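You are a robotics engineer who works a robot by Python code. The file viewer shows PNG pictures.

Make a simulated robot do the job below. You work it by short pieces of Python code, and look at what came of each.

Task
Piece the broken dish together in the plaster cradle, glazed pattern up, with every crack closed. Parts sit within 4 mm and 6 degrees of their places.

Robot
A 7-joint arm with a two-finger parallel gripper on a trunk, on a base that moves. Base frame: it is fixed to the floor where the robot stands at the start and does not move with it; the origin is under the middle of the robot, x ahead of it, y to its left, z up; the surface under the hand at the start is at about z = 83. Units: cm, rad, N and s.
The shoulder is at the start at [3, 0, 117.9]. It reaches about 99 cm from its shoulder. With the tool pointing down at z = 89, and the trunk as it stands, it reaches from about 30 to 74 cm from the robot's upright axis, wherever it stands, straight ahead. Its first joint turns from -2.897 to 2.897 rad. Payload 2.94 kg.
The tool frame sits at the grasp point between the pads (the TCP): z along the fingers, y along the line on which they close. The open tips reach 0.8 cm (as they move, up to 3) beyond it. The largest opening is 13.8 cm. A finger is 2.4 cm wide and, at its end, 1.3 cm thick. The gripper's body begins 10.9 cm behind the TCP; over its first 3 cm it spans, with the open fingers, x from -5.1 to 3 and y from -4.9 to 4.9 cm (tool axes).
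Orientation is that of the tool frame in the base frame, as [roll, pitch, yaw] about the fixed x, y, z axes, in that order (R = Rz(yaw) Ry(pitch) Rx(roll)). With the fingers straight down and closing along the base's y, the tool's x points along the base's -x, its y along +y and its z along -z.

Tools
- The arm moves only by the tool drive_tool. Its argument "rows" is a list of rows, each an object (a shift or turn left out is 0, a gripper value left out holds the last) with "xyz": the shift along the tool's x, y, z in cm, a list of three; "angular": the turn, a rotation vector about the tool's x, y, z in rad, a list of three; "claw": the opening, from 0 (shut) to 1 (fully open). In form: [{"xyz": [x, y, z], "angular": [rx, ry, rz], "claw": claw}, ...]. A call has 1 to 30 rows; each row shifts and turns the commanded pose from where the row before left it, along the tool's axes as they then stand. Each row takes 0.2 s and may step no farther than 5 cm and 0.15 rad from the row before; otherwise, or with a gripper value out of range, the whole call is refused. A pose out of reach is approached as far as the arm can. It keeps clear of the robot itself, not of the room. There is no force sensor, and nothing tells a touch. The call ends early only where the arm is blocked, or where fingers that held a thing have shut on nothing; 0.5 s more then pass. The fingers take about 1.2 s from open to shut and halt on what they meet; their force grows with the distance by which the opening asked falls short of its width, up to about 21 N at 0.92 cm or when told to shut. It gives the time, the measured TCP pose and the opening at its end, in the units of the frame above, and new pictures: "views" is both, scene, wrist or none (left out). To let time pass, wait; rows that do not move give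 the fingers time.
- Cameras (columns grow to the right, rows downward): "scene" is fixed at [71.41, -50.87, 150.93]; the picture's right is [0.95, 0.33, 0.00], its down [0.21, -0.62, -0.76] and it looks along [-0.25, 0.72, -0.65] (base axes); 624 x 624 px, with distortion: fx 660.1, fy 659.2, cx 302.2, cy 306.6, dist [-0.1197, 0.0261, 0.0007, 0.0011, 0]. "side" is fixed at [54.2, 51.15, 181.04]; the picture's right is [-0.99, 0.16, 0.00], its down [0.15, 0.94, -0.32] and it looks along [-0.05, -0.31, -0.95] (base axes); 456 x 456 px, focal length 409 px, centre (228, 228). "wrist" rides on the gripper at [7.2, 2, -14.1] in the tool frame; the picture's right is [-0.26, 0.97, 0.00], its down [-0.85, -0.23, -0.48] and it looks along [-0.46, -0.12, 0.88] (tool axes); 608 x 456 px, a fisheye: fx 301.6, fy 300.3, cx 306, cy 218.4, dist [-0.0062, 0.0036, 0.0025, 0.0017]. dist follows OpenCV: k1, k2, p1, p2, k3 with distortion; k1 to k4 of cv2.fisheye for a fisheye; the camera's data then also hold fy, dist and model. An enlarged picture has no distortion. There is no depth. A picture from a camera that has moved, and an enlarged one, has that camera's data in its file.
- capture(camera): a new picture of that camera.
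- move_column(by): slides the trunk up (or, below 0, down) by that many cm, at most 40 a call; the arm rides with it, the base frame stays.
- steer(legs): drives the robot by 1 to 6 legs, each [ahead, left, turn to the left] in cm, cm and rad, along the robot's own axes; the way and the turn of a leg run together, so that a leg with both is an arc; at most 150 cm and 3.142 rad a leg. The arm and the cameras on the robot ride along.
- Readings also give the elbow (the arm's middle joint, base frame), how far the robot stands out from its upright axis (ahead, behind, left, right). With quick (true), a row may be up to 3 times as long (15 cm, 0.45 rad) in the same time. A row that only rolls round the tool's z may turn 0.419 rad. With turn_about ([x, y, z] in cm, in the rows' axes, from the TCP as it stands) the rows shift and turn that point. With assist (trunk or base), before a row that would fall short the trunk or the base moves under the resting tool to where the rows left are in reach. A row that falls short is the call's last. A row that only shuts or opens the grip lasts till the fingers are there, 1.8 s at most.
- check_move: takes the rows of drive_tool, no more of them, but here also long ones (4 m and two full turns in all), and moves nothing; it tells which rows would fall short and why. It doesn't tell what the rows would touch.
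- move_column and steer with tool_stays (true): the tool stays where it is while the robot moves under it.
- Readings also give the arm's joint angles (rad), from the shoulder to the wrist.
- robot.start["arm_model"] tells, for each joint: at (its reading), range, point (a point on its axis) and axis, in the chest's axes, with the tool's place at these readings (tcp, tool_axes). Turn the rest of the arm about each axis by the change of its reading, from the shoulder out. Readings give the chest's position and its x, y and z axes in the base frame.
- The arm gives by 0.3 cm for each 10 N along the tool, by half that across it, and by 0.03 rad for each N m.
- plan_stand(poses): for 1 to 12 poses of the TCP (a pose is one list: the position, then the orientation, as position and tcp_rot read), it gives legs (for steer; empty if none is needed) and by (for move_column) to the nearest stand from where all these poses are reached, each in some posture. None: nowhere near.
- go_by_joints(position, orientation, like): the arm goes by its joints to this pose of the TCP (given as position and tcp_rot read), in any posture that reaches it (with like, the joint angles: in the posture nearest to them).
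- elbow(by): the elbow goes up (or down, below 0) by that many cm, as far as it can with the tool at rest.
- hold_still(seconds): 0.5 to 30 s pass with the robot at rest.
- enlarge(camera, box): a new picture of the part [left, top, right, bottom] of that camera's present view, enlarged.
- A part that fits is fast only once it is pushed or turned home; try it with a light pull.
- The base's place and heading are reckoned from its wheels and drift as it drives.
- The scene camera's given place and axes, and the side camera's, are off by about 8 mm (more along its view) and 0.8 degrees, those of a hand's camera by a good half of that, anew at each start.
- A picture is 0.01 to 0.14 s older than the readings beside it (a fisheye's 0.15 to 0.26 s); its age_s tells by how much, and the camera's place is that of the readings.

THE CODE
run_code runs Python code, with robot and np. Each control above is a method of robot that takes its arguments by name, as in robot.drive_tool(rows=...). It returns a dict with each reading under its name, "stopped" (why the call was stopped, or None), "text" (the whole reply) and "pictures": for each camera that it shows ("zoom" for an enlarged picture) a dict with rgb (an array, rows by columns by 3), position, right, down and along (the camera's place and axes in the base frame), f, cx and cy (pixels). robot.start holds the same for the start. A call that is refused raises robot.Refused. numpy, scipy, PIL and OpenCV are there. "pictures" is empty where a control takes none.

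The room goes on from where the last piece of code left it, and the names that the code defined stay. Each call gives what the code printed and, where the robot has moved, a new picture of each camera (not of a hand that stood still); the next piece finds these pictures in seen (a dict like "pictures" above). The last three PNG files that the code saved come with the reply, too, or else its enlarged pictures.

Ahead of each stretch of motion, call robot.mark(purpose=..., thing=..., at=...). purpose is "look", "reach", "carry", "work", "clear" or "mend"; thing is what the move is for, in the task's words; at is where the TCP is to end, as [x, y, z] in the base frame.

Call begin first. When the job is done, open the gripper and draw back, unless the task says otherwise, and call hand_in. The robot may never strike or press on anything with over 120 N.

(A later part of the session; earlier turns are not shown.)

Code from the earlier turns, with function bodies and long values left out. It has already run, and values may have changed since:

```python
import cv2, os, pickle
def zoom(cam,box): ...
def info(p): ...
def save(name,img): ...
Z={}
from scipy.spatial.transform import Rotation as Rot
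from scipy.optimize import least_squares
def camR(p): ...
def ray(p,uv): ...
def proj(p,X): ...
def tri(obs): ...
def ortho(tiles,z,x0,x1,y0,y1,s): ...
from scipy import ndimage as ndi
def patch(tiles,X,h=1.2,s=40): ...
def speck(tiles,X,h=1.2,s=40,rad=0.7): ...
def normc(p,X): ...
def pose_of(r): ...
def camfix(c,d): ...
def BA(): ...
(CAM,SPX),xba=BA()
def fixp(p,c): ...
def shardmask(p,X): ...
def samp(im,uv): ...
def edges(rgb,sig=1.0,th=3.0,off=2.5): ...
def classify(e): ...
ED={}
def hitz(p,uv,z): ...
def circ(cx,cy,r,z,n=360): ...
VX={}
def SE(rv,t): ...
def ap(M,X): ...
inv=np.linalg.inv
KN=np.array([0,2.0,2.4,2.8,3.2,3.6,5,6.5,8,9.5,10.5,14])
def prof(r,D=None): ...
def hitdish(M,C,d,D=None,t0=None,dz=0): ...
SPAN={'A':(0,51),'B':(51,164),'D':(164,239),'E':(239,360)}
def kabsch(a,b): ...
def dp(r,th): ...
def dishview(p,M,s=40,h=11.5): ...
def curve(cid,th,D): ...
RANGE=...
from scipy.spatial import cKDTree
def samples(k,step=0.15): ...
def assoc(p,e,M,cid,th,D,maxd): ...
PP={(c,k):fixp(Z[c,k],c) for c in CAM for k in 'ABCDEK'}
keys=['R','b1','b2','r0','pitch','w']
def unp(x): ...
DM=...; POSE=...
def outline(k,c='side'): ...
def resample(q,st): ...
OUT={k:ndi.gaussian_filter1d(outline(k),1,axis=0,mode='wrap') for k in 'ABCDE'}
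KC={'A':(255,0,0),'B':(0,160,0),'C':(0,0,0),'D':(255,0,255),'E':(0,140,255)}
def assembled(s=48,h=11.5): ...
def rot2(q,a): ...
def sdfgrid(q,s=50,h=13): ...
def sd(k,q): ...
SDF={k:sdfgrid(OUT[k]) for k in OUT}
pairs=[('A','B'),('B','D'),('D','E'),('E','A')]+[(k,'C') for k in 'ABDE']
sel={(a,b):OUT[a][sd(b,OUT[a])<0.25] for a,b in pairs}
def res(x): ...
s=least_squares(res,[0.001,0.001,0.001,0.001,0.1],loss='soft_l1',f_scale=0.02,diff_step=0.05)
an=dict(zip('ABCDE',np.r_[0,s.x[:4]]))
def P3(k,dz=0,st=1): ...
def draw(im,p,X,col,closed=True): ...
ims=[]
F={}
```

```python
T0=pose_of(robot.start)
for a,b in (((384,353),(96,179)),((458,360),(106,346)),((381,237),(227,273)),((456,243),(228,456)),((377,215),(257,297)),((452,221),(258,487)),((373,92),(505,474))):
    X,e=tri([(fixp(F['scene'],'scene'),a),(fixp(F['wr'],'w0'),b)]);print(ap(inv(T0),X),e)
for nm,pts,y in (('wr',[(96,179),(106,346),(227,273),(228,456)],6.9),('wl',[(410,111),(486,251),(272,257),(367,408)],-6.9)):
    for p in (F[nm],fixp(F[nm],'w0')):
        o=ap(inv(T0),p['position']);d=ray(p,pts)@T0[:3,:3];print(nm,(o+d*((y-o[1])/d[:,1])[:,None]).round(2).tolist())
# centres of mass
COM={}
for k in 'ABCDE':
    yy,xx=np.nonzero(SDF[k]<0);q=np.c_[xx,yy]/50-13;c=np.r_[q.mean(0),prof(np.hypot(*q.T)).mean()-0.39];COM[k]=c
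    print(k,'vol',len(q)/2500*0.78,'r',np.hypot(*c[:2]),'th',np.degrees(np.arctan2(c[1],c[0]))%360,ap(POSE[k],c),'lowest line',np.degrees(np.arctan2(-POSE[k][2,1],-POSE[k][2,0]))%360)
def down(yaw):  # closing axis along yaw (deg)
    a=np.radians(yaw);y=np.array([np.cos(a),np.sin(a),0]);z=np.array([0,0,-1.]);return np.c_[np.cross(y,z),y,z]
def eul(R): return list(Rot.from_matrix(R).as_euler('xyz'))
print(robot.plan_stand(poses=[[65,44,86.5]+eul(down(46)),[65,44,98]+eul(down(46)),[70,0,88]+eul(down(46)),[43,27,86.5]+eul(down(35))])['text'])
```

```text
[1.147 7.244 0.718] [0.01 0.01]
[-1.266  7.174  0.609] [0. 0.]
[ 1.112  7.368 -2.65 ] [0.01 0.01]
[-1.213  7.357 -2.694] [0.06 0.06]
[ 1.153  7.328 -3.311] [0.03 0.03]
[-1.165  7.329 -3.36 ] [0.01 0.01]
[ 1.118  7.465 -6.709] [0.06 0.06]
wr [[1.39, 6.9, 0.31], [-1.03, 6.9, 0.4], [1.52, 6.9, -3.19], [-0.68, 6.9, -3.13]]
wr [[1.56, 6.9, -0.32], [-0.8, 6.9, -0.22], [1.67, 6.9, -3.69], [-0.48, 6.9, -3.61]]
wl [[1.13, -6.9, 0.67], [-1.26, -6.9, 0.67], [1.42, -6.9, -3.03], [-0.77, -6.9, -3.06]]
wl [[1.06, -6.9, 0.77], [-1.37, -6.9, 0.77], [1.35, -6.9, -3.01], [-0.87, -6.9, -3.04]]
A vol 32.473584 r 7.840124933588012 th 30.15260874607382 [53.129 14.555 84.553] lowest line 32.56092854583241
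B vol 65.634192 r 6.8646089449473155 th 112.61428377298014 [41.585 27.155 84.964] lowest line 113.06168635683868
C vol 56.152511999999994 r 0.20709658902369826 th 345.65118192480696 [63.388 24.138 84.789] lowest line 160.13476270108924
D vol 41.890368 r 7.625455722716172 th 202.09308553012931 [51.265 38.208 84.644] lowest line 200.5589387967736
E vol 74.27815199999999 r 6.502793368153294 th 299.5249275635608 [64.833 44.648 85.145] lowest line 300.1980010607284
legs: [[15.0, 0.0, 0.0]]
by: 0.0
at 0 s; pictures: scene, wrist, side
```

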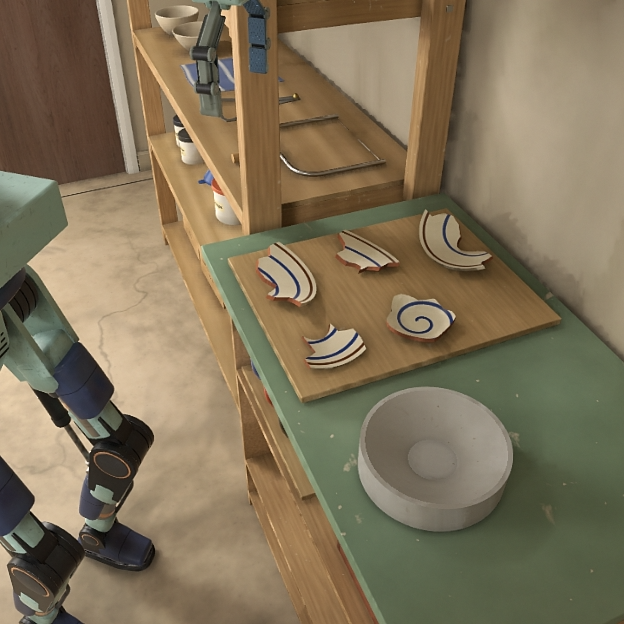

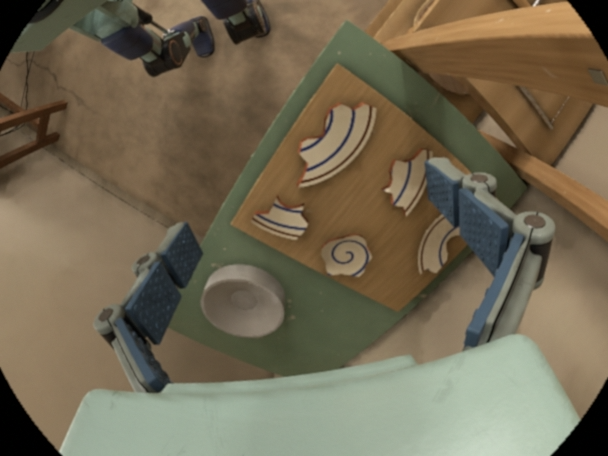

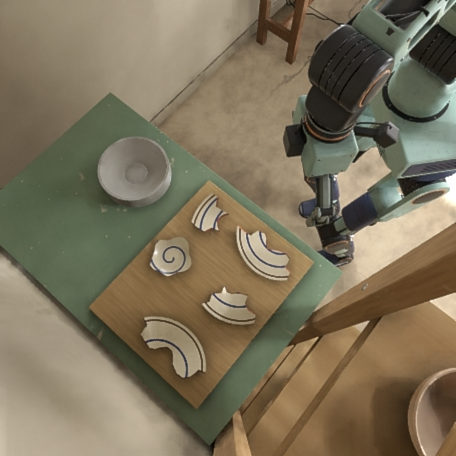

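```python
def rayfull(p,uv):
    uv=np.atleast_2d(uv).astype(float);K=np.array([[p['f'],0,p['cx']],[0,p.get('fy',p['f']),p['cy']],[0,0,1]])
    if p.get('model')=='fisheye': n=cv2.fisheye.undistortPoints(uv[None],K,np.array(p['dist']))[0]
    elif p.get('model')=='radial': n=cv2.undistortPoints(uv[:,None],K,np.array(p['dist']))[:,0]
    else: n=(uv-[p['cx'],p['cy']])/p['f']
    return n*p['f']+[p['cx'],p['cy']]
S0=robot.start['pictures']
def trif(**kw): return tri([(S0[c],rayfull(S0[c],uv)) for c,uv in kw.items()])
print('toe',trif(scene=(155,553),side=(299,208),wrist=(207,57)))
print('knee',trif(scene=(153,437),wrist=(160,75)))
print('chest',trif(scene=(56,181),side=(403,177)))
print('table corner',trif(scene=(202,245),side=(339,267),wrist=(347,22)))
for uv in ((245,460),(357,622),(240,370),(303,497)):
    print([hitz(S0['scene'],rayfull(S0['scene'],uv),z)[0].round(1) for z in (0,15,40)])
AM=robot.start['arm_model'];Q0=np.array(AM['at']);QR=np.array(AM['range'])
def fk(q,chest):
    M=np.eye(4);pts=[]
    for i in range(7):
        a=np.array(AM['axis'][i]);a=a/np.linalg.norm(a);p=np.array(AM['point'][i]);pts.append(ap(M,p))
        R=Rot.from_rotvec(a*(q[i]-Q0[i])).as_matrix();G=np.eye(4);G[:3,:3]=R;G[:3,3]=p-R@p;M=M@G
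    E=np.eye(4);E[:3,:3]=np.array(AM['tool_axes']).T;E[:3,3]=AM['tcp'];M=M@E;M[:3,3]+=chest
    return M,np.array(pts)+chest
def ik(Tg,chest,q0=Q0):
    def res(q):
        M,_=fk(q,chest);return np.r_[M[:3,3]-Tg[:3,3],30*Rot.from_matrix(M[:3,:3]@Tg[:3,:3].T).as_rotvec(),0.02*(q-q0)]
    s=least_squares(res,np.clip(q0,QR[:,0]+1e-3,QR[:,1]-1e-3),bounds=(QR[:,0],QR[:,1]));return s.x,np.linalg.norm(s.fun[:6])
def mk(R,p): M=np.eye(4);M[:3,:3]=R;M[:3,3]=p;return M
for ch in ([0,0,117.8],[7,2,117.8],[10,0,117.8],[10,2,117.8]):
    print(ch,[ik(mk(down(46),[64.3,44,z]),np.array(ch)) for z in (86.5,96)])
```

```text
toe (array([18.899, -1.652, 33.671]), array([5.02, 0.97, 4.26]))
knee (array([24.966, -1.008, 72.303]), array([5.08, 5.08]))
chest (array([  9.484,  18.472, 101.116]), array([1.33, 1.33]))
table corner (array([23.513, 33.189, 83.231]), array([0.11, 0.36, 0.43]))
[array([20.6, 47.5,  0. ]), array([25.7, 37.7, 15. ]), array([34.1, 21.4, 40. ])]
[array([62.3, 13.7,  0. ]), array([63.2,  7.3, 15. ]), array([64.7, -3.4, 40. ])]
[array([ 5.8, 78.9,  0. ]), array([12.3, 66. , 15. ]), array([23.2, 44.5, 40. ])]
[array([39.7, 41.5,  0. ]), array([42.8, 32.3, 15. ]), array([48.1, 17. , 40. ])]
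[0, 0, 117.8] [(array([-0.658,  1.54 , -0.388,  0.192,  0.395,  1.354,  1.353]), np.float64(3.1447257574915475)), (array([-0.658,  1.41 , -0.386,  0.192,  0.384,  1.481,  1.354]), np.float64(3.2003934764281468))]
[7, 2, 117.8] [(array([-0.695,  1.273, -0.103,  0.73 ,  0.108,  1.143,  1.387]), np.float64(9.504987455521485e-05)), (array([-0.693,  1.139, -0.1  ,  0.72 ,  0.095,  1.286,  1.392]), np.float64(9.871900451890733e-05))]
[10, 0, 117.8] [(array([-0.755,  1.224, -0.114,  0.832,  0.121,  1.091,  1.427]), np.float64(7.334543915724591e-05)), (array([-0.753,  1.087, -0.111,  0.824,  0.104,  1.235,  1.435]), np.float64(7.581348278238221e-05))]
[10, 2, 117.8] [(array([-0.742,  1.173, -0.125,  0.938,  0.134,  1.037,  1.393]), np.float64(5.702596946725886e-05)), (array([-0.74 ,  1.034, -0.121,  0.931,  0.112,  1.183,  1.403]), np.float64(5.883840531695465e-05))]
at 0 s; pictures: none, as the robot has not moved
```

```python
def hz(c,uv,z): return hitz(S0[c],rayfull(S0[c],uv),z)[0].round(1)
print(hz('scene',(155,560),1),hz('side',(299,208),2),hz('side',(330,255),2),hz('wrist',(207,57),2),hz('wrist',(265,38),2))
print('knee',trif(scene=(152,432),wrist=(187,45)), trif(scene=(112,466),wrist=(176,50)))
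a=zoom('scene',[0,150,320,470]);b=zoom('scene',[0,330,294,624]);c=zoom('side',[280,100,456,276])
save('t.png',np.hstack([a['rgb'],b['rgb'],cv2.resize(c['rgb'],(624,624))]))
```

```text
[11.7 11.7  1. ] [ 10.2 -12.7   2. ] [ 1.2 11.8  2. ] [ 10.5 -13.2   2. ] [11.1 12.8  2. ]
knee (array([20.423,  4.235, 65.592]), array([5.41, 5.41])) (array([17.254, -1.172, 60.7  ]), array([3.25, 3.25]))
at 0 s; pictures: t.png
```

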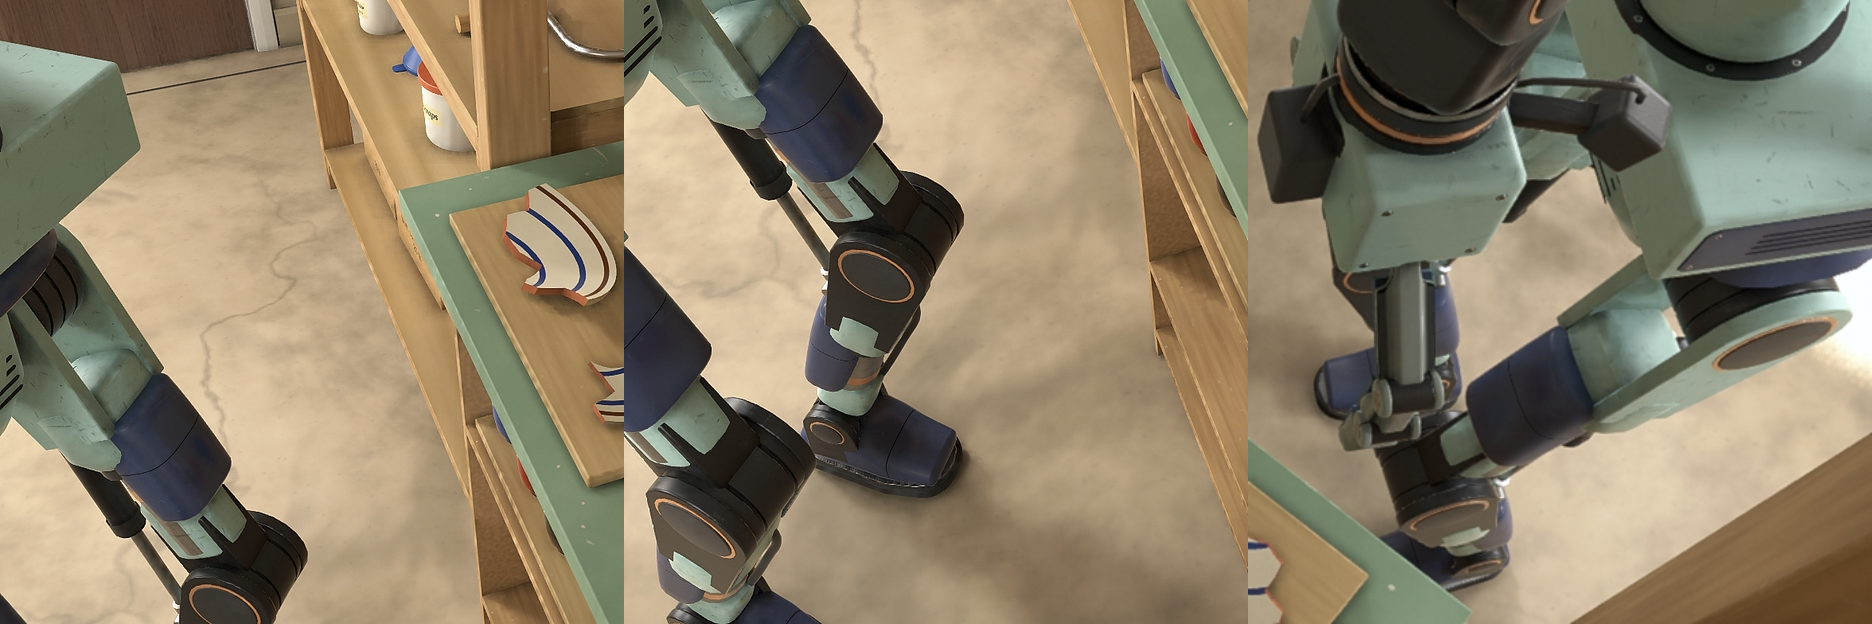

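```python
TV=0.78
MID={'A':31,'B':112.8,'D':201.5,'E':300}
AL=np.arctan(0.6)
def flat(k,th=None):
    # frame on the shard: x radial outward along the slope, z normal; origin on underside at r=7.5
    t=np.radians(MID[k] if th is None else th);er=np.array([np.cos(t),np.sin(t),0]);ez=np.array([0,0,1.])
    x=er*np.cos(AL)+ez*np.sin(AL);z=-er*np.sin(AL)+ez*np.cos(AL)
    return mk(np.c_[x,np.cross(z,x),z],er*7.5+ez*(prof(7.5)-TV))
def plotflat(k,extra=[],s=45):
    im=np.full((20*s,14*s,3),255,np.uint8);Fm=inv(flat(k)) if k!='C' else np.eye(4)
    ox=9 if k!='C' else 7
    px=lambda X:np.round(np.c_[(X[:,0]+ox)*s,(10-X[:,1])*s]*16).astype(np.int32)
    for g in range(21): cv2.line(im,(0,g*s),(14*s,g*s),(225,225,225) if g!=10 else (150,150,150));cv2.line(im,(g*s,0),(g*s,20*s),(225,225,225) if g!=ox else (150,150,150))
    a=ap(Fm,P3(k));b=ap(Fm,P3(k,-TV))
    cv2.polylines(im,[px(a)],True,(0,0,255),1,cv2.LINE_AA,4);cv2.polylines(im,[px(b)],True,(255,0,0),1,cv2.LINE_AA,4)
    for q in b[::30]: cv2.putText(im,'%.2f'%q[2],tuple(int(v) for v in px(q[None])[0]//16),0,0.4,(0,100,0))
    cv2.circle(im,tuple(int(v) for v in px(ap(Fm,COM[k][None]))[0]//16),4,(0,0,0),-1)
    for e in extra: cv2.polylines(im,[px(e)],True,(0,160,0),1,cv2.LINE_AA,4)
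    cv2.putText(im,k,(10,30),0,1,(0,0,0),2);return im
save('t.png',np.hstack([plotflat(k) for k in 'ADC']));save('t2.png',np.hstack([plotflat(k) for k in 'BE']))
```

```text
at 0 s; pictures: t.png, t2.png
```

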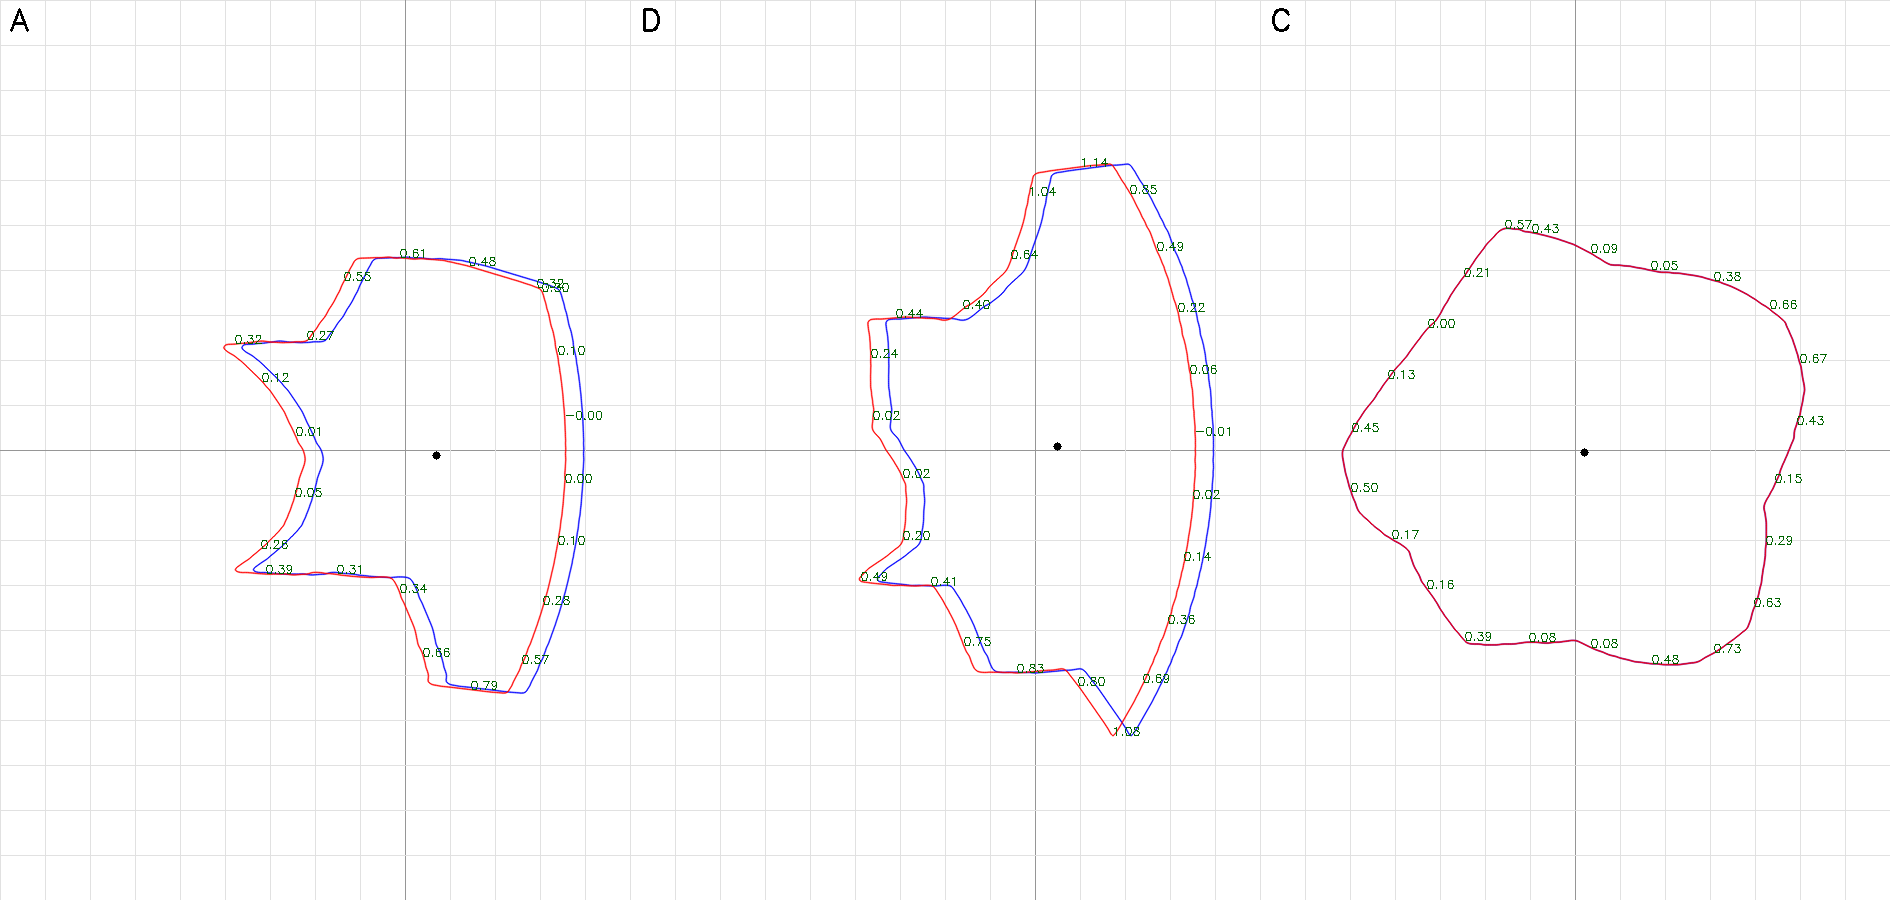

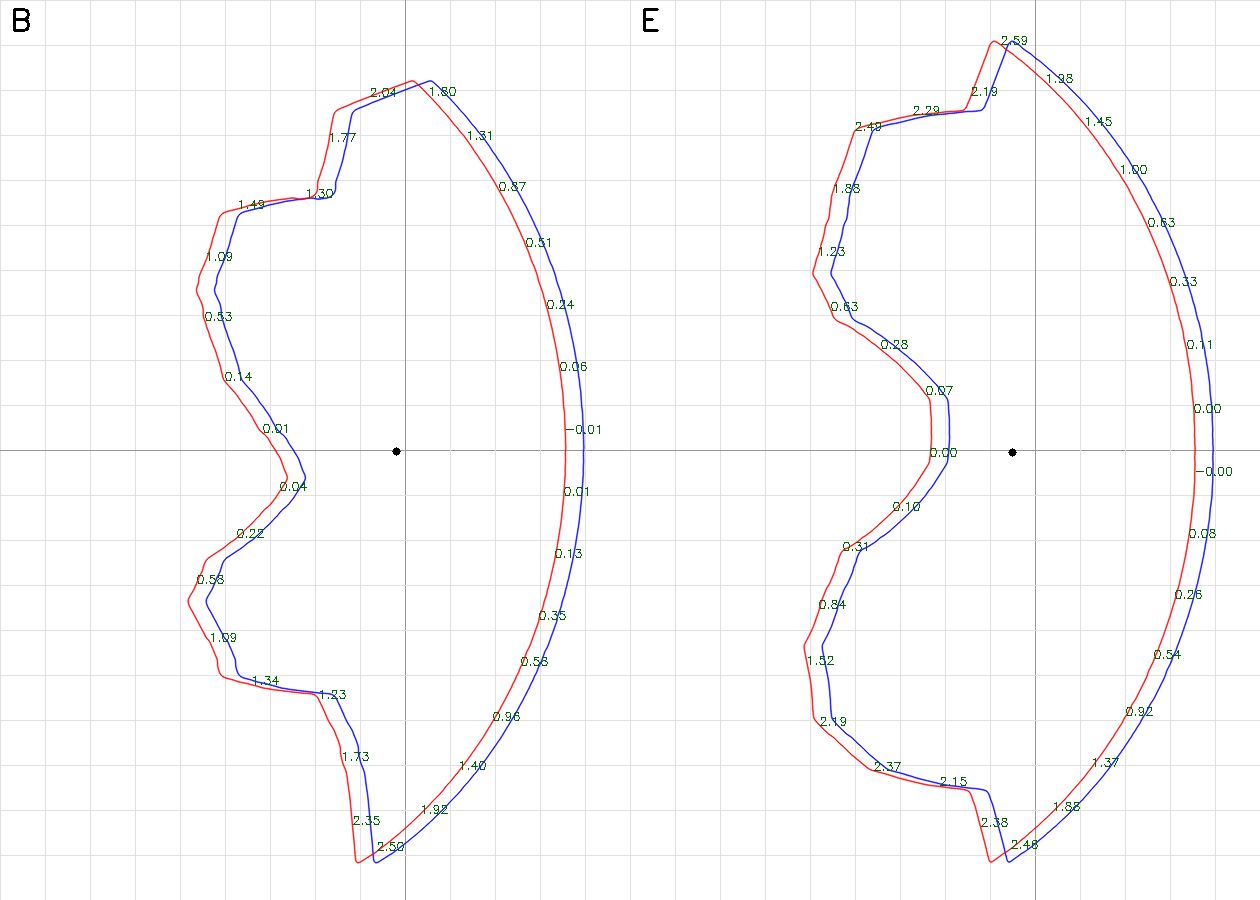

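```python
robot.mark(purpose='reach',thing='the shards of the dish',at=[45.4,23.2,117.8])
R=robot.steer(legs=[[9,0,0]]);print(R['text'])
```

```text
t: 1.4
position: [45.44, 23.3, 117.89]
tcp_rot: [-3.141, -0.001, -3.136]
opening: 13.79
joint angles: [-0.602, 0.089, 0.007, 1.82, 0.0, 1.232, 0.609]
elbow: [17.59, 3.85, 153.52]
trunk travel left (down, up): [-39.9, 5.4]
robot x, y, heading: [9.13, 0.07, 0.004]
stands out: [41.6, 28.3, 32.6, 28.3]
chest position: [9.2, -0.03, 117.92]
chest axes: [[1.0, 0.0027, -0.0004], [-0.0027, 1.0, 0.0], [0.0004, 0.0, 1.0]]
at 1 s; pictures: scene, wrist, side
```

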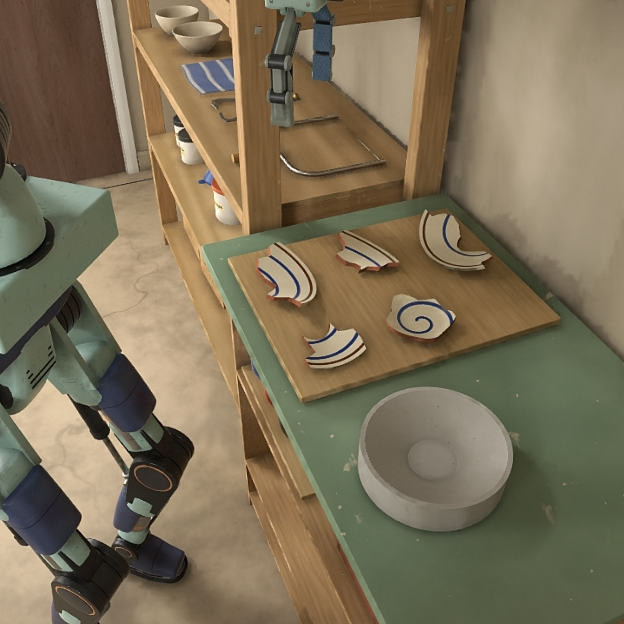

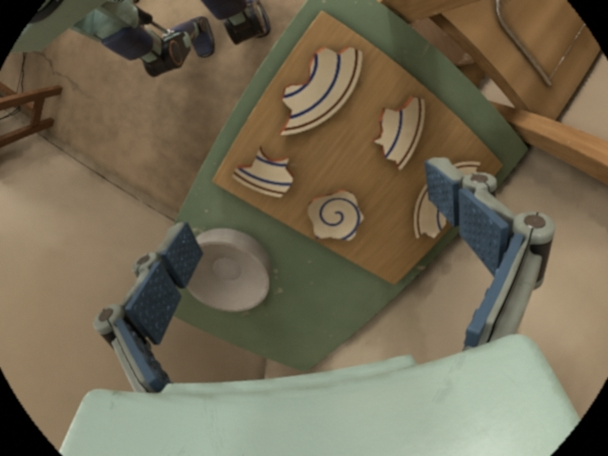

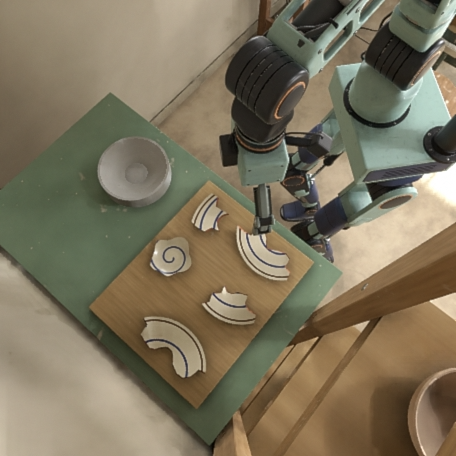

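```python
def camT(p): return mk(camR(p).T,p['position'])
def withT(p,M): q=dict(p);q['position']=M[:3,3].copy();q['right'],q['down'],q['along']=M[:3,:3].T;return q
HE0=inv(T0)@camT(S0['wrist'])
def projfull(c,M,X):
    p=S0[c];q=ap(inv(M),np.atleast_2d(X));K=np.array([[p['f'],0,p['cx']],[0,p.get('fy',p['f']),p['cy']],[0,0,1]])
    if c=='wrist': uv=cv2.fisheye.projectPoints(q[None],np.zeros(3),np.zeros(3),K,np.array(p['dist']))[0][0]
    else: uv=cv2.projectPoints(q,np.zeros(3),np.zeros(3),K,np.array(p.get('dist',np.zeros(5))))[0][:,0]
    uv[q[:,2]<0.3*np.linalg.norm(q,axis=1)]=-1e4;return uv
CT={c:mk(CAM[c][1].T,CAM[c][0]) for c in CAM}
def zoom_at(c,X,M=None,margin=6,mins=None):
    M=CT[c] if M is None else M;uv=projfull(c,M,X);H,W=S0[c]['rgb'].shape[:2]
    lo,hi=uv.min(0)-margin,uv.max(0)+margin;s=min(max((hi-lo).max(),mins or W/6),H);o=np.clip((lo+hi)/2-s/2,0,[W-s,H-s])
    return withT(zoom(c,[o[0],o[1],o[0]+s,o[1]+s]),M)
def wrist_tiles(M):
    uv=projfull('wrist',M,SPX);ok=(uv[:,0]>15)&(uv[:,0]<593)&(uv[:,1]>8)&(uv[:,1]<385);todo=set(np.nonzero(ok)[0]);tiles=[]
    while todo:
        i=min(todo,key=lambda j:uv[j,0]);grp=[j for j in todo if uv[j,0]-uv[i,0]<90 and abs(uv[j,1]-uv[i,1])<45]
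        tiles.append(zoom_at('wrist',SPX[grp],M,margin=25));todo-=set(grp)
    return tiles,np.nonzero(ok)[0]
def locate(M,show=False):
    tiles,ids=wrist_tiles(M)
    for it,(rad,fs) in enumerate(((0.75,0.1),(0.25,0.02),(0.15,0.01))):
        tl=[withT(t,M) for t in tiles];ob={};ims=[]
        for i in ids:
            Y,im,pk=speck(tl,SPX[i],rad=rad);ims.append(im)
            if Y is not None: ob[i]=normc(tl[0],Y)[0]
        I=np.array(list(ob));O=np.array(list(ob.values()))
        def res(x,k):
            q=ap(inv(M@SE(x[:3],x[3:])),SPX[I[k]]);return np.r_[((q[:,:2]/q[:,2:]-O[k])*q[:,2:]**2/np.linalg.norm(q,axis=1)[:,None]).ravel(),x[:3]*0.5,x[3:]*0.01]
        k=np.ones(len(I),bool);s=least_squares(res,np.zeros(6),loss='soft_l1',f_scale=0.01,args=(k,))
        s=least_squares(res,s.x,loss='cauchy',f_scale=0.01,args=(k,))
        k=np.linalg.norm(s.fun[:-6].reshape(-1,2),axis=1)<0.03
        s=least_squares(res,s.x,args=(k,));M=M@SE(s.x[:3],s.x[3:])
    print('specks',I[k],'of',len(ids),'rms %.4f'%np.sqrt(np.mean(s.fun[:-6]**2)))
    if show: save('sp.png',np.hstack(ims))
    return M
def diff(A,B): return np.r_[B[:3,3]-A[:3,3],np.degrees(Rot.from_matrix(B[:3,:3]@A[:3,:3].T).as_rotvec())]
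T1=pose_of(R);HE=inv(T0)@CT['w0']
W1=locate(T1@HE,True);print(diff(T1,W1@inv(HE)))
F['scene1']=fixp(zoom('scene',[240,0,370,130]),'scene');F['side1']=fixp(zoom('side',[226,165,302,241]),'side')
save('t.png',np.hstack([cv2.resize(F['scene1']['rgb'],None,fx=1.5,fy=1.5,interpolation=cv2.INTER_CUBIC),np.pad(cv2.resize(F['side1']['rgb'],None,fx=2,fy=2,interpolation=cv2.INTER_CUBIC),((0,24),(0,0),(0,0)))]))
```

```text
specks [ 2  3  4  5  6  7  8  9 10 12 13 14 15 16 17 18 19 20 22 23] of 22 rms 0.0066
[-0.047  0.022 -0.008  0.117  0.031 -0.172]
at 1 s; pictures: t.png
```

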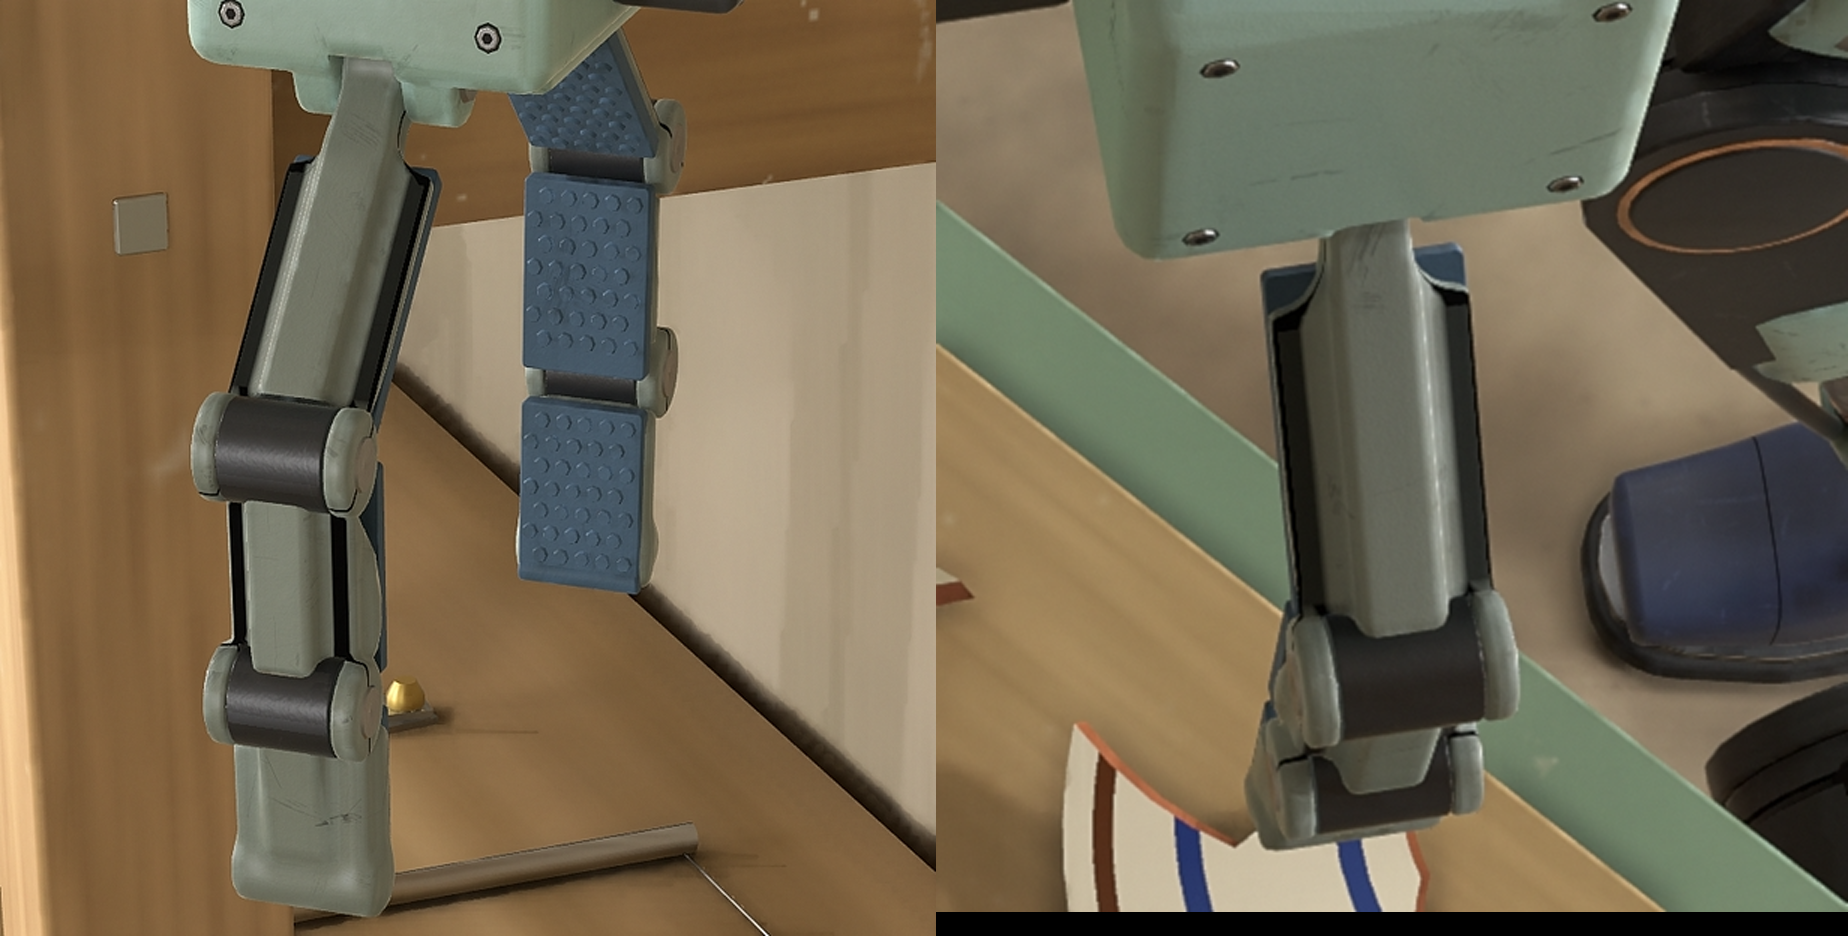

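```python
from scipy.spatial.transform import Slerp
def wall(k,n=9):  # points on the break faces, shard frame
    return np.vstack([P3(k,-d) for d in np.linspace(0,TV,n)])
def contacts(k,G,hw=1.2):
    # G: fingertip frame (origin between the tips' ends) in shard frame
    X=ap(inv(G),wall(k));X=X[(np.abs(X[:,0])<=hw)&(X[:,2]<=0)];out=[]
    for sg in (-1,1):
        y=X[:,1]*sg;m=y.max();c=X[y>m-0.04];out.append((round(m*sg,2),c[:,0].min().round(2),c[:,0].max().round(2),c[:,2].min().round(2),c[:,2].max().round(2)))
    return np.array(out)
for yaw in (76,78,80,82):
    for x in (0.5,0.8):
        G=mk(down(yaw+180),[x,-0.18,0.35]);print(yaw,x,contacts('C',G).tolist())
def yawof(M): return np.degrees(np.arctan2(M[1,1],M[0,1]))
def path(poses,v=20,w=0.6,blend=3.0,claw=None,cl0=None,clspan=(0,1),nmin=2):
    P=np.array([M[:3,3] for M in poses]);Rs=Rot.from_matrix([M[:3,:3] for M in poses])
    seg=np.maximum(np.linalg.norm(np.diff(P,axis=0),axis=1)/v,(Rs[:-1].inv()*Rs[1:]).magnitude()/w)+1e-6;t=np.r_[0,np.cumsum(seg)]
    tt=np.linspace(0,t[-1],600);Pp=np.stack([np.interp(tt,t,P[:,i]) for i in range(3)],1);rv=(Rs[0].inv()*Slerp(t,Rs)(tt)).as_rotvec();D=np.c_[Pp,rv]
    if len(poses)>2 and blend>0:
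        n=min(int(blend/v/t[-1]*600),290)+1;E=np.vstack([2*D[0]-D[n:0:-1],D,2*D[-1]-D[-2:-n-2:-1]]);D=ndi.uniform_filter1d(E,2*n+1,axis=0)[n:-n]
    N=max(nmin,int(np.ceil((t[-1]+0.5)/0.2)));vv=np.minimum(np.minimum(np.arange(N)+0.6,N-np.arange(N)-0.4)/2.5,1);u=np.cumsum(vv)/vv.sum()
    out=[]
    for x in u:
        d=np.array([np.interp(x*599,np.arange(600),D[:,i]) for i in range(6)]);out.append(mk((Rs[0]*Rot.from_rotvec(d[3:])).as_matrix(),d[:3]))
    rows=torows(poses[0],out)
    if claw is not None:
        for i,r in enumerate(rows):
            f=np.clip(((i+1)/N-clspan[0])/(clspan[1]-clspan[0]),0,1)
            if f>0: r['claw']=float(claw if cl0 is None else cl0+(claw-cl0)*f)
    return rows
def torows(M,out):
    rows=[]
    for N in out:
        d=inv(M)@N;rows.append({'xyz':d[:3,3].tolist(),'angular':Rot.from_matrix(d[:3,:3]).as_rotvec().tolist()});M=N
    return rows
def run(rows,end):
    global CMD,R,TR
    R=robot.drive_tool(rows=rows);CMD=end.copy();TR=pose_of(R)
    print('t',R['t'],'rows',len(rows),'stopped',R['stopped'],'opening',R['opening'],'q',R['joint angles'],'chest',R['chest position']);print('read-cmd',diff(CMD,TR))
    if R['stopped']: print(R['text'])
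def go(poses,**kw): run(path([CMD]+list(poses),**kw),poses[-1])
def up(M,dz,dx=0,dy=0): N=M.copy();N[:3,3]+=[dx,dy,dz];return N
def tz(d): return SE([0,0,0],[0,0,d])
CMD=mk(down(90.1),[45.42,23.31,117.88])
GC=mk(down(79+180),[0.7,-0.18,0.35]);pre=up(POSE['C']@GC@tz(-2.6),5);pre[:3,:3]=down(yawof(pre));print(pre,yawof(pre))
rows=path([CMD,up(pre,5),pre],claw=10/13.8);print(len(rows),robot.check_move(rows=rows)['text'])
```

```text
76 0.5 [[-4.47, 0.75, 1.18, -0.73, -0.01], [4.56, -1.19, -1.1, -0.68, -0.07]]
76 0.8 [[-4.4, 0.51, 1.16, -0.79, -0.01], [4.53, -1.16, -1.06, -0.6, -0.0]]
78 0.5 [[-4.44, -1.16, 1.19, -0.69, -0.01], [4.46, -1.17, -1.02, -0.63, -0.01]]
78 0.8 [[-4.36, 0.56, 1.18, -0.76, -0.01], [4.45, -1.18, -1.09, -0.56, -0.05]]
80 0.5 [[-4.54, -1.18, -1.09, -0.58, -0.06], [4.39, -1.17, -1.03, -0.6, -0.0]]
80 0.8 [[-4.38, -1.16, -1.08, -0.49, -0.0], [4.36, -1.19, 1.16, -0.77, -0.01]]
82 0.5 [[-4.64, -1.19, -1.11, -0.63, -0.02], [4.33, -1.19, 1.16, -0.73, -0.01]]
82 0.8 [[-4.49, -1.18, -1.1, -0.54, -0.03], [4.4, 0.82, 1.19, -0.82, -0.0]]
[[-0.997 -0.078  0.    62.889]
 [-0.078  0.997  0.    24.128]
 [-0.     0.    -1.    92.741]
 [ 0.     0.     0.     1.   ]] 94.48677069215692
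11 every row is in reach
at 1 s; pictures: scene, wrist, side
```

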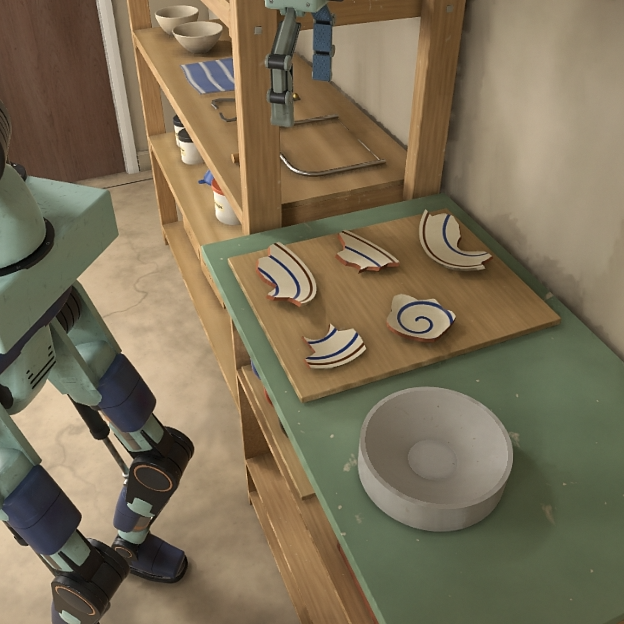

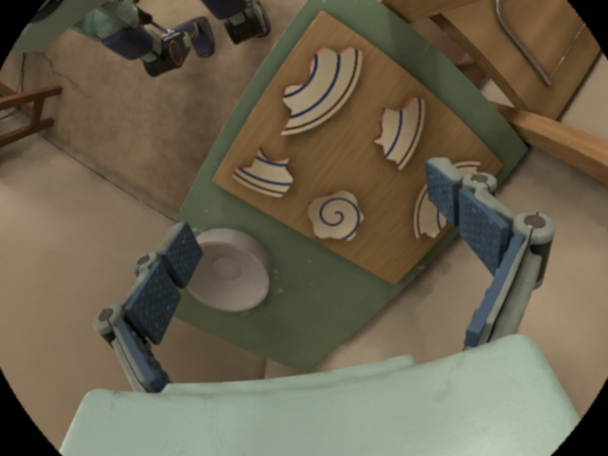

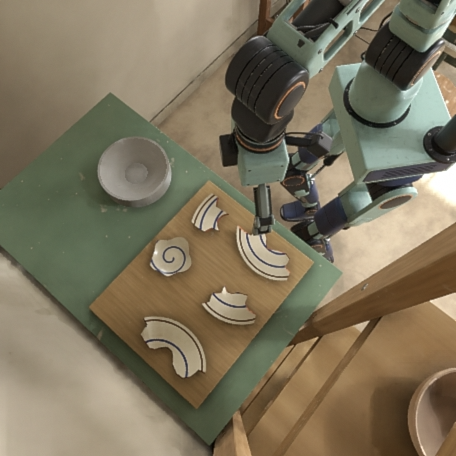

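```python
LOG=[(T1,W1,CMD.copy())]
robot.mark(purpose='reach',thing='the centre shard of the dish',at=[62.9,24.1,87.9])
go([up(pre,4),up(pre,-1)],claw=10/13.8)
W=locate(TR@HE,True);LOG.append((TR,W,CMD.copy()));print(diff(TR,W@inv(HE)))
def padpts(op,zt,sg): return np.array([[x,sg*op/2,z] for x,z in ((1.2,zt),(-1.2,zt),(-1.2,zt-3.5),(1.2,zt-3.5))])
def fingerviews(Tt,W,op,zt):
    v={}
    v['scene']=zoom_at('scene',ap(Tt,np.vstack([padpts(op,zt,1),padpts(op,zt,-1)])))
    v['side']=zoom_at('side',ap(Tt,np.vstack([padpts(op,zt,1),padpts(op,zt,-1)])))
    v['wl']=zoom_at('wrist',ap(Tt,padpts(op,zt,-1)),W);v['wr']=zoom_at('wrist',ap(Tt,padpts(op,zt,1)),W);return v
V=fingerviews(W@inv(HE),W,R['opening'],2.35);V2=V
def grid(ims,s=700,n=2): 
    ims=[cv2.resize(i,(s,s),interpolation=cv2.INTER_CUBIC) for i in ims];return np.vstack([np.hstack(ims[i:i+n]) for i in range(0,len(ims),n)])
save('t.png',grid([V[c]['rgb'] for c in V]))
```

```text
t 4.0 rows 11 stopped None opening 10.02 q [-0.447, 0.808, -0.01, 1.513, 0.009, 0.824, 0.356] chest [9.21, -0.03, 117.92]
read-cmd [ 0.031 -0.148  0.079 -0.043  0.112  0.016]
specks [ 4  5  6  7  8  9 10 11 13 14 15 21] of 15 rms 0.0030
[ 0.152  0.076 -0.197 -0.036  0.223  0.157]
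at 4 s; pictures: scene, wrist, side, sp.png, t.png
```

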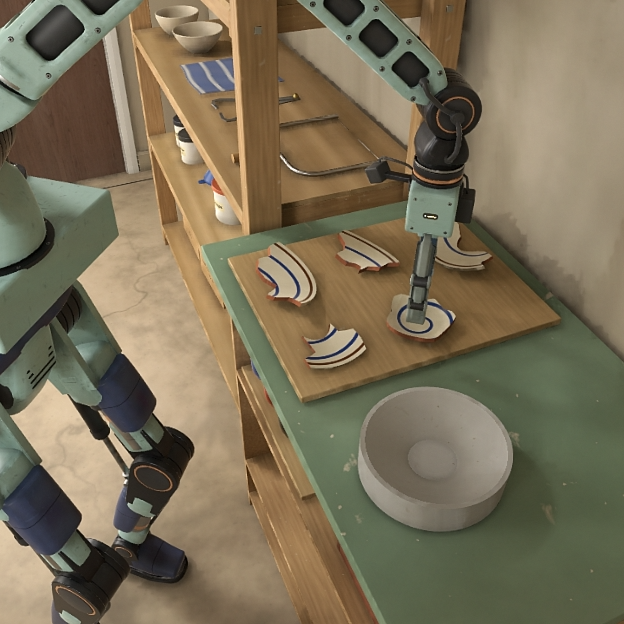

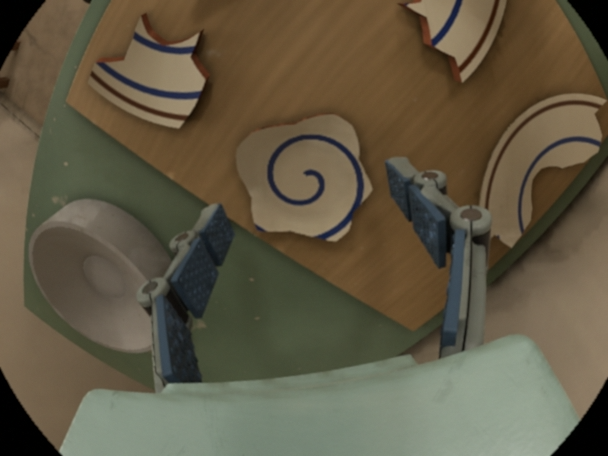

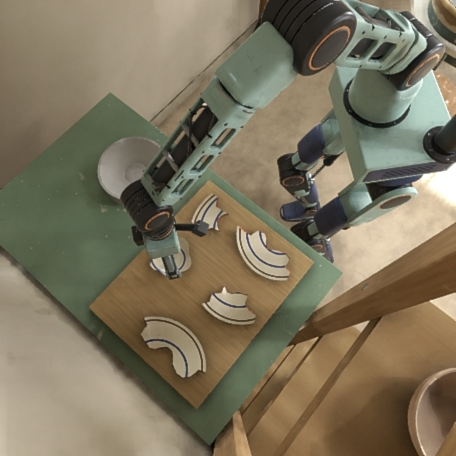

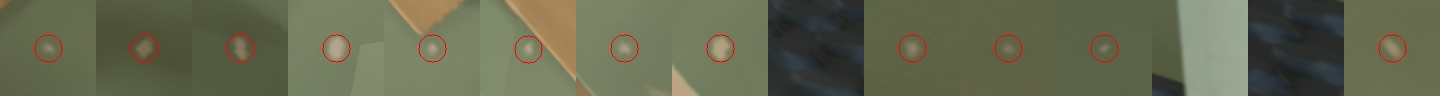

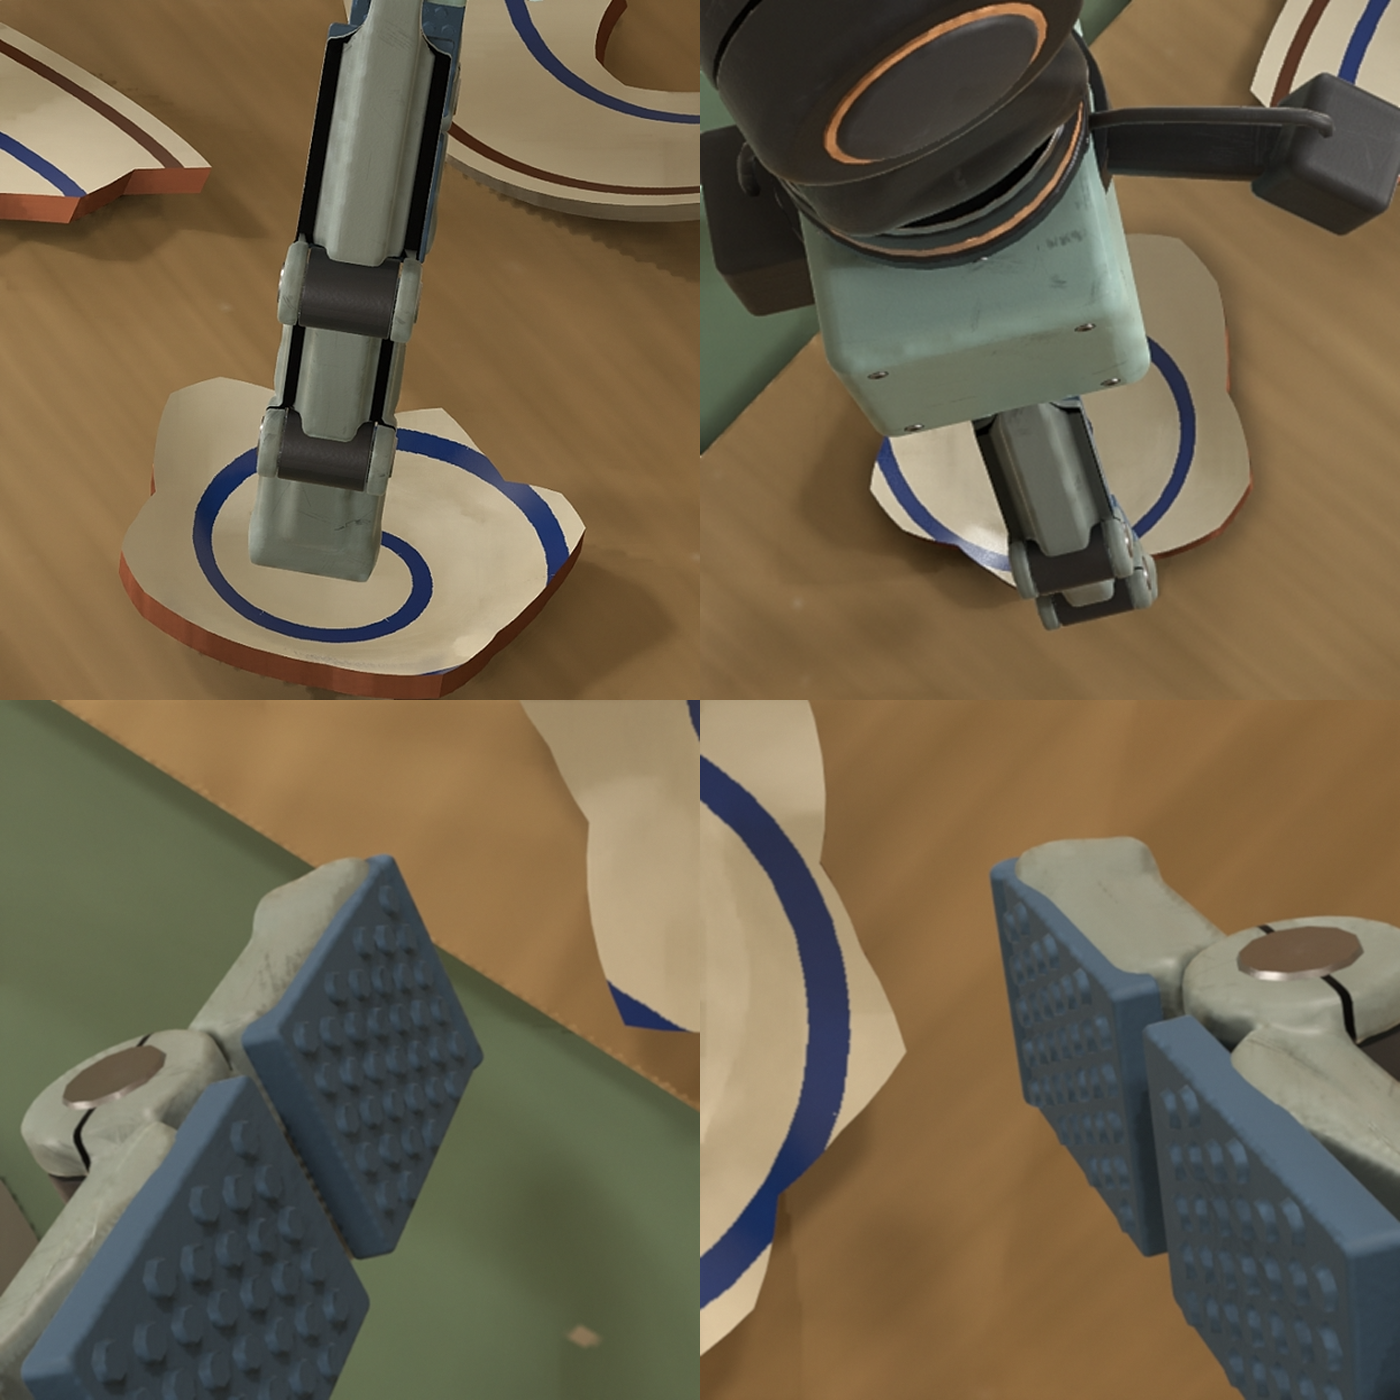

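```python
def sc(pts,f): return (np.array(pts,float)+0.5)*f-0.5
W0=CT['w0'];W2=W
FO=[(F['wr'],W0,W0,0,1,[(96,179),(106,346),(228,456),(227,273)]),(F['wl'],W0,W0,0,-1,[(410,111),(486,251),(392,408),(298,256)]),
(V2['wr'],W2,W2,1,1,sc([(293,170),(327,402),(446,554),(414,291)],608/700)),(V2['wl'],W2,W2,1,-1,sc([(390,157),(482,358),(390,552),(277,343)],608/700)),
(F['scene'],CT['scene'],W0,0,1,[(384,353),(458,360),(456,243),(381,237)]),(F['scene1'],CT['scene'],W1,0,1,sc([(521,578),(638,593),(641,413),(526,403)],1/1.5))]
HEa=inv(T0)@CT['w0']
def res(x):
    H=HEa@SE(x[:3],x[3:6]);r=[]
    for p,M,Wk,j,sg,uv in FO:
        op=(13.79,10.02)[j]+x[6];zt=(0.75,x[7])[j];a=x[8];L=x[9];toe=x[10+j]
        X=np.array([[a,sg*op/2,zt],[-a,sg*op/2,zt],[-a,sg*(op/2+toe),zt-L],[a,sg*(op/2+toe),zt-L]])
        r+=list(((proj(withT(p,M),ap(Wk@inv(H),X))-uv)/2).ravel())
    for Tr,Wk,_ in LOG+[(T0,W0,0)]: r+=list(diff(Tr,Wk@inv(H))[3:]/[0.15,0.15,0.3])
    return np.array(r)
s=least_squares(res,np.r_[np.zeros(6),0.2,2.3,1.17,3.4,0.1,0.1]);print(s.x,np.sqrt(np.diag(inv(s.jac.T@s.jac))));print(s.fun.round(1))
HE=HEa@SE(s.x[:3],s.x[3:6]);print(HE[:3,3],HE0[:3,3])
for Tr,Wk,Cm in LOG: print(diff(Tr,Wk@inv(HE)),diff(Cm,Wk@inv(HE)))
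def drawfing(im,p,Tt,op,zt,col=(255,255,0)):
    for sg in (-1,1):
        draw(im,p,ap(Tt,padpts(op,zt,sg)),col)
        draw(im,p,ap(Tt,[[1.2,sg*op/2,zt],[-1.2,sg*op/2,zt],[-1.2,sg*(op/2+1.3),zt],[1.2,sg*(op/2+1.3),zt]]),(255,0,0))
    return im
save('t.png',grid([drawfing(V[c]['rgb'].copy(),V[c],W@inv(HE),10.02+s.x[6],s.x[7]+0.05) for c in V]))
```

```text
[ 0.002 -0.     0.002 -0.205 -0.048  0.068  0.211  2.226  1.18   3.26   0.165  0.124] [0.001 0.002 0.001 0.028 0.026 0.027 0.027 0.023 0.006 0.023 0.018 0.015]
[-1.5  2.4  0.  -1.4  0.8  1.2 -1.3 -0.6  1.2  1.   0.6 -0.3  0.   0.9 -1.5  0.5  0.6  0.   0.9 -2.1  1.   1.1  0.7  1.7 -0.1  1.2 -0.6 -0.4  0.4  0.8 -0.2
 -4.2  0.4 -0.6  0.1  0.6 -0.   2.5 -0.   1.  -1.5 -0.8 -1.5 -0.8 -0.2  0.9 -1.8 -0.5  0.3 -0.4 -0.1 -0.7  0.8  1.  -0.5 -0.6  0.5]
[  7.311   1.985 -14.163] [  7.277   2.067 -14.052]
[ 0.045  0.217  0.089  0.046 -0.062 -0.035] [ 0.065  0.207  0.099  0.012 -0.005  0.185]
[ 0.229  0.278 -0.1   -0.1    0.125  0.294] [ 0.259  0.13  -0.022 -0.143  0.237  0.311]
at 4 s; pictures: t.png
```

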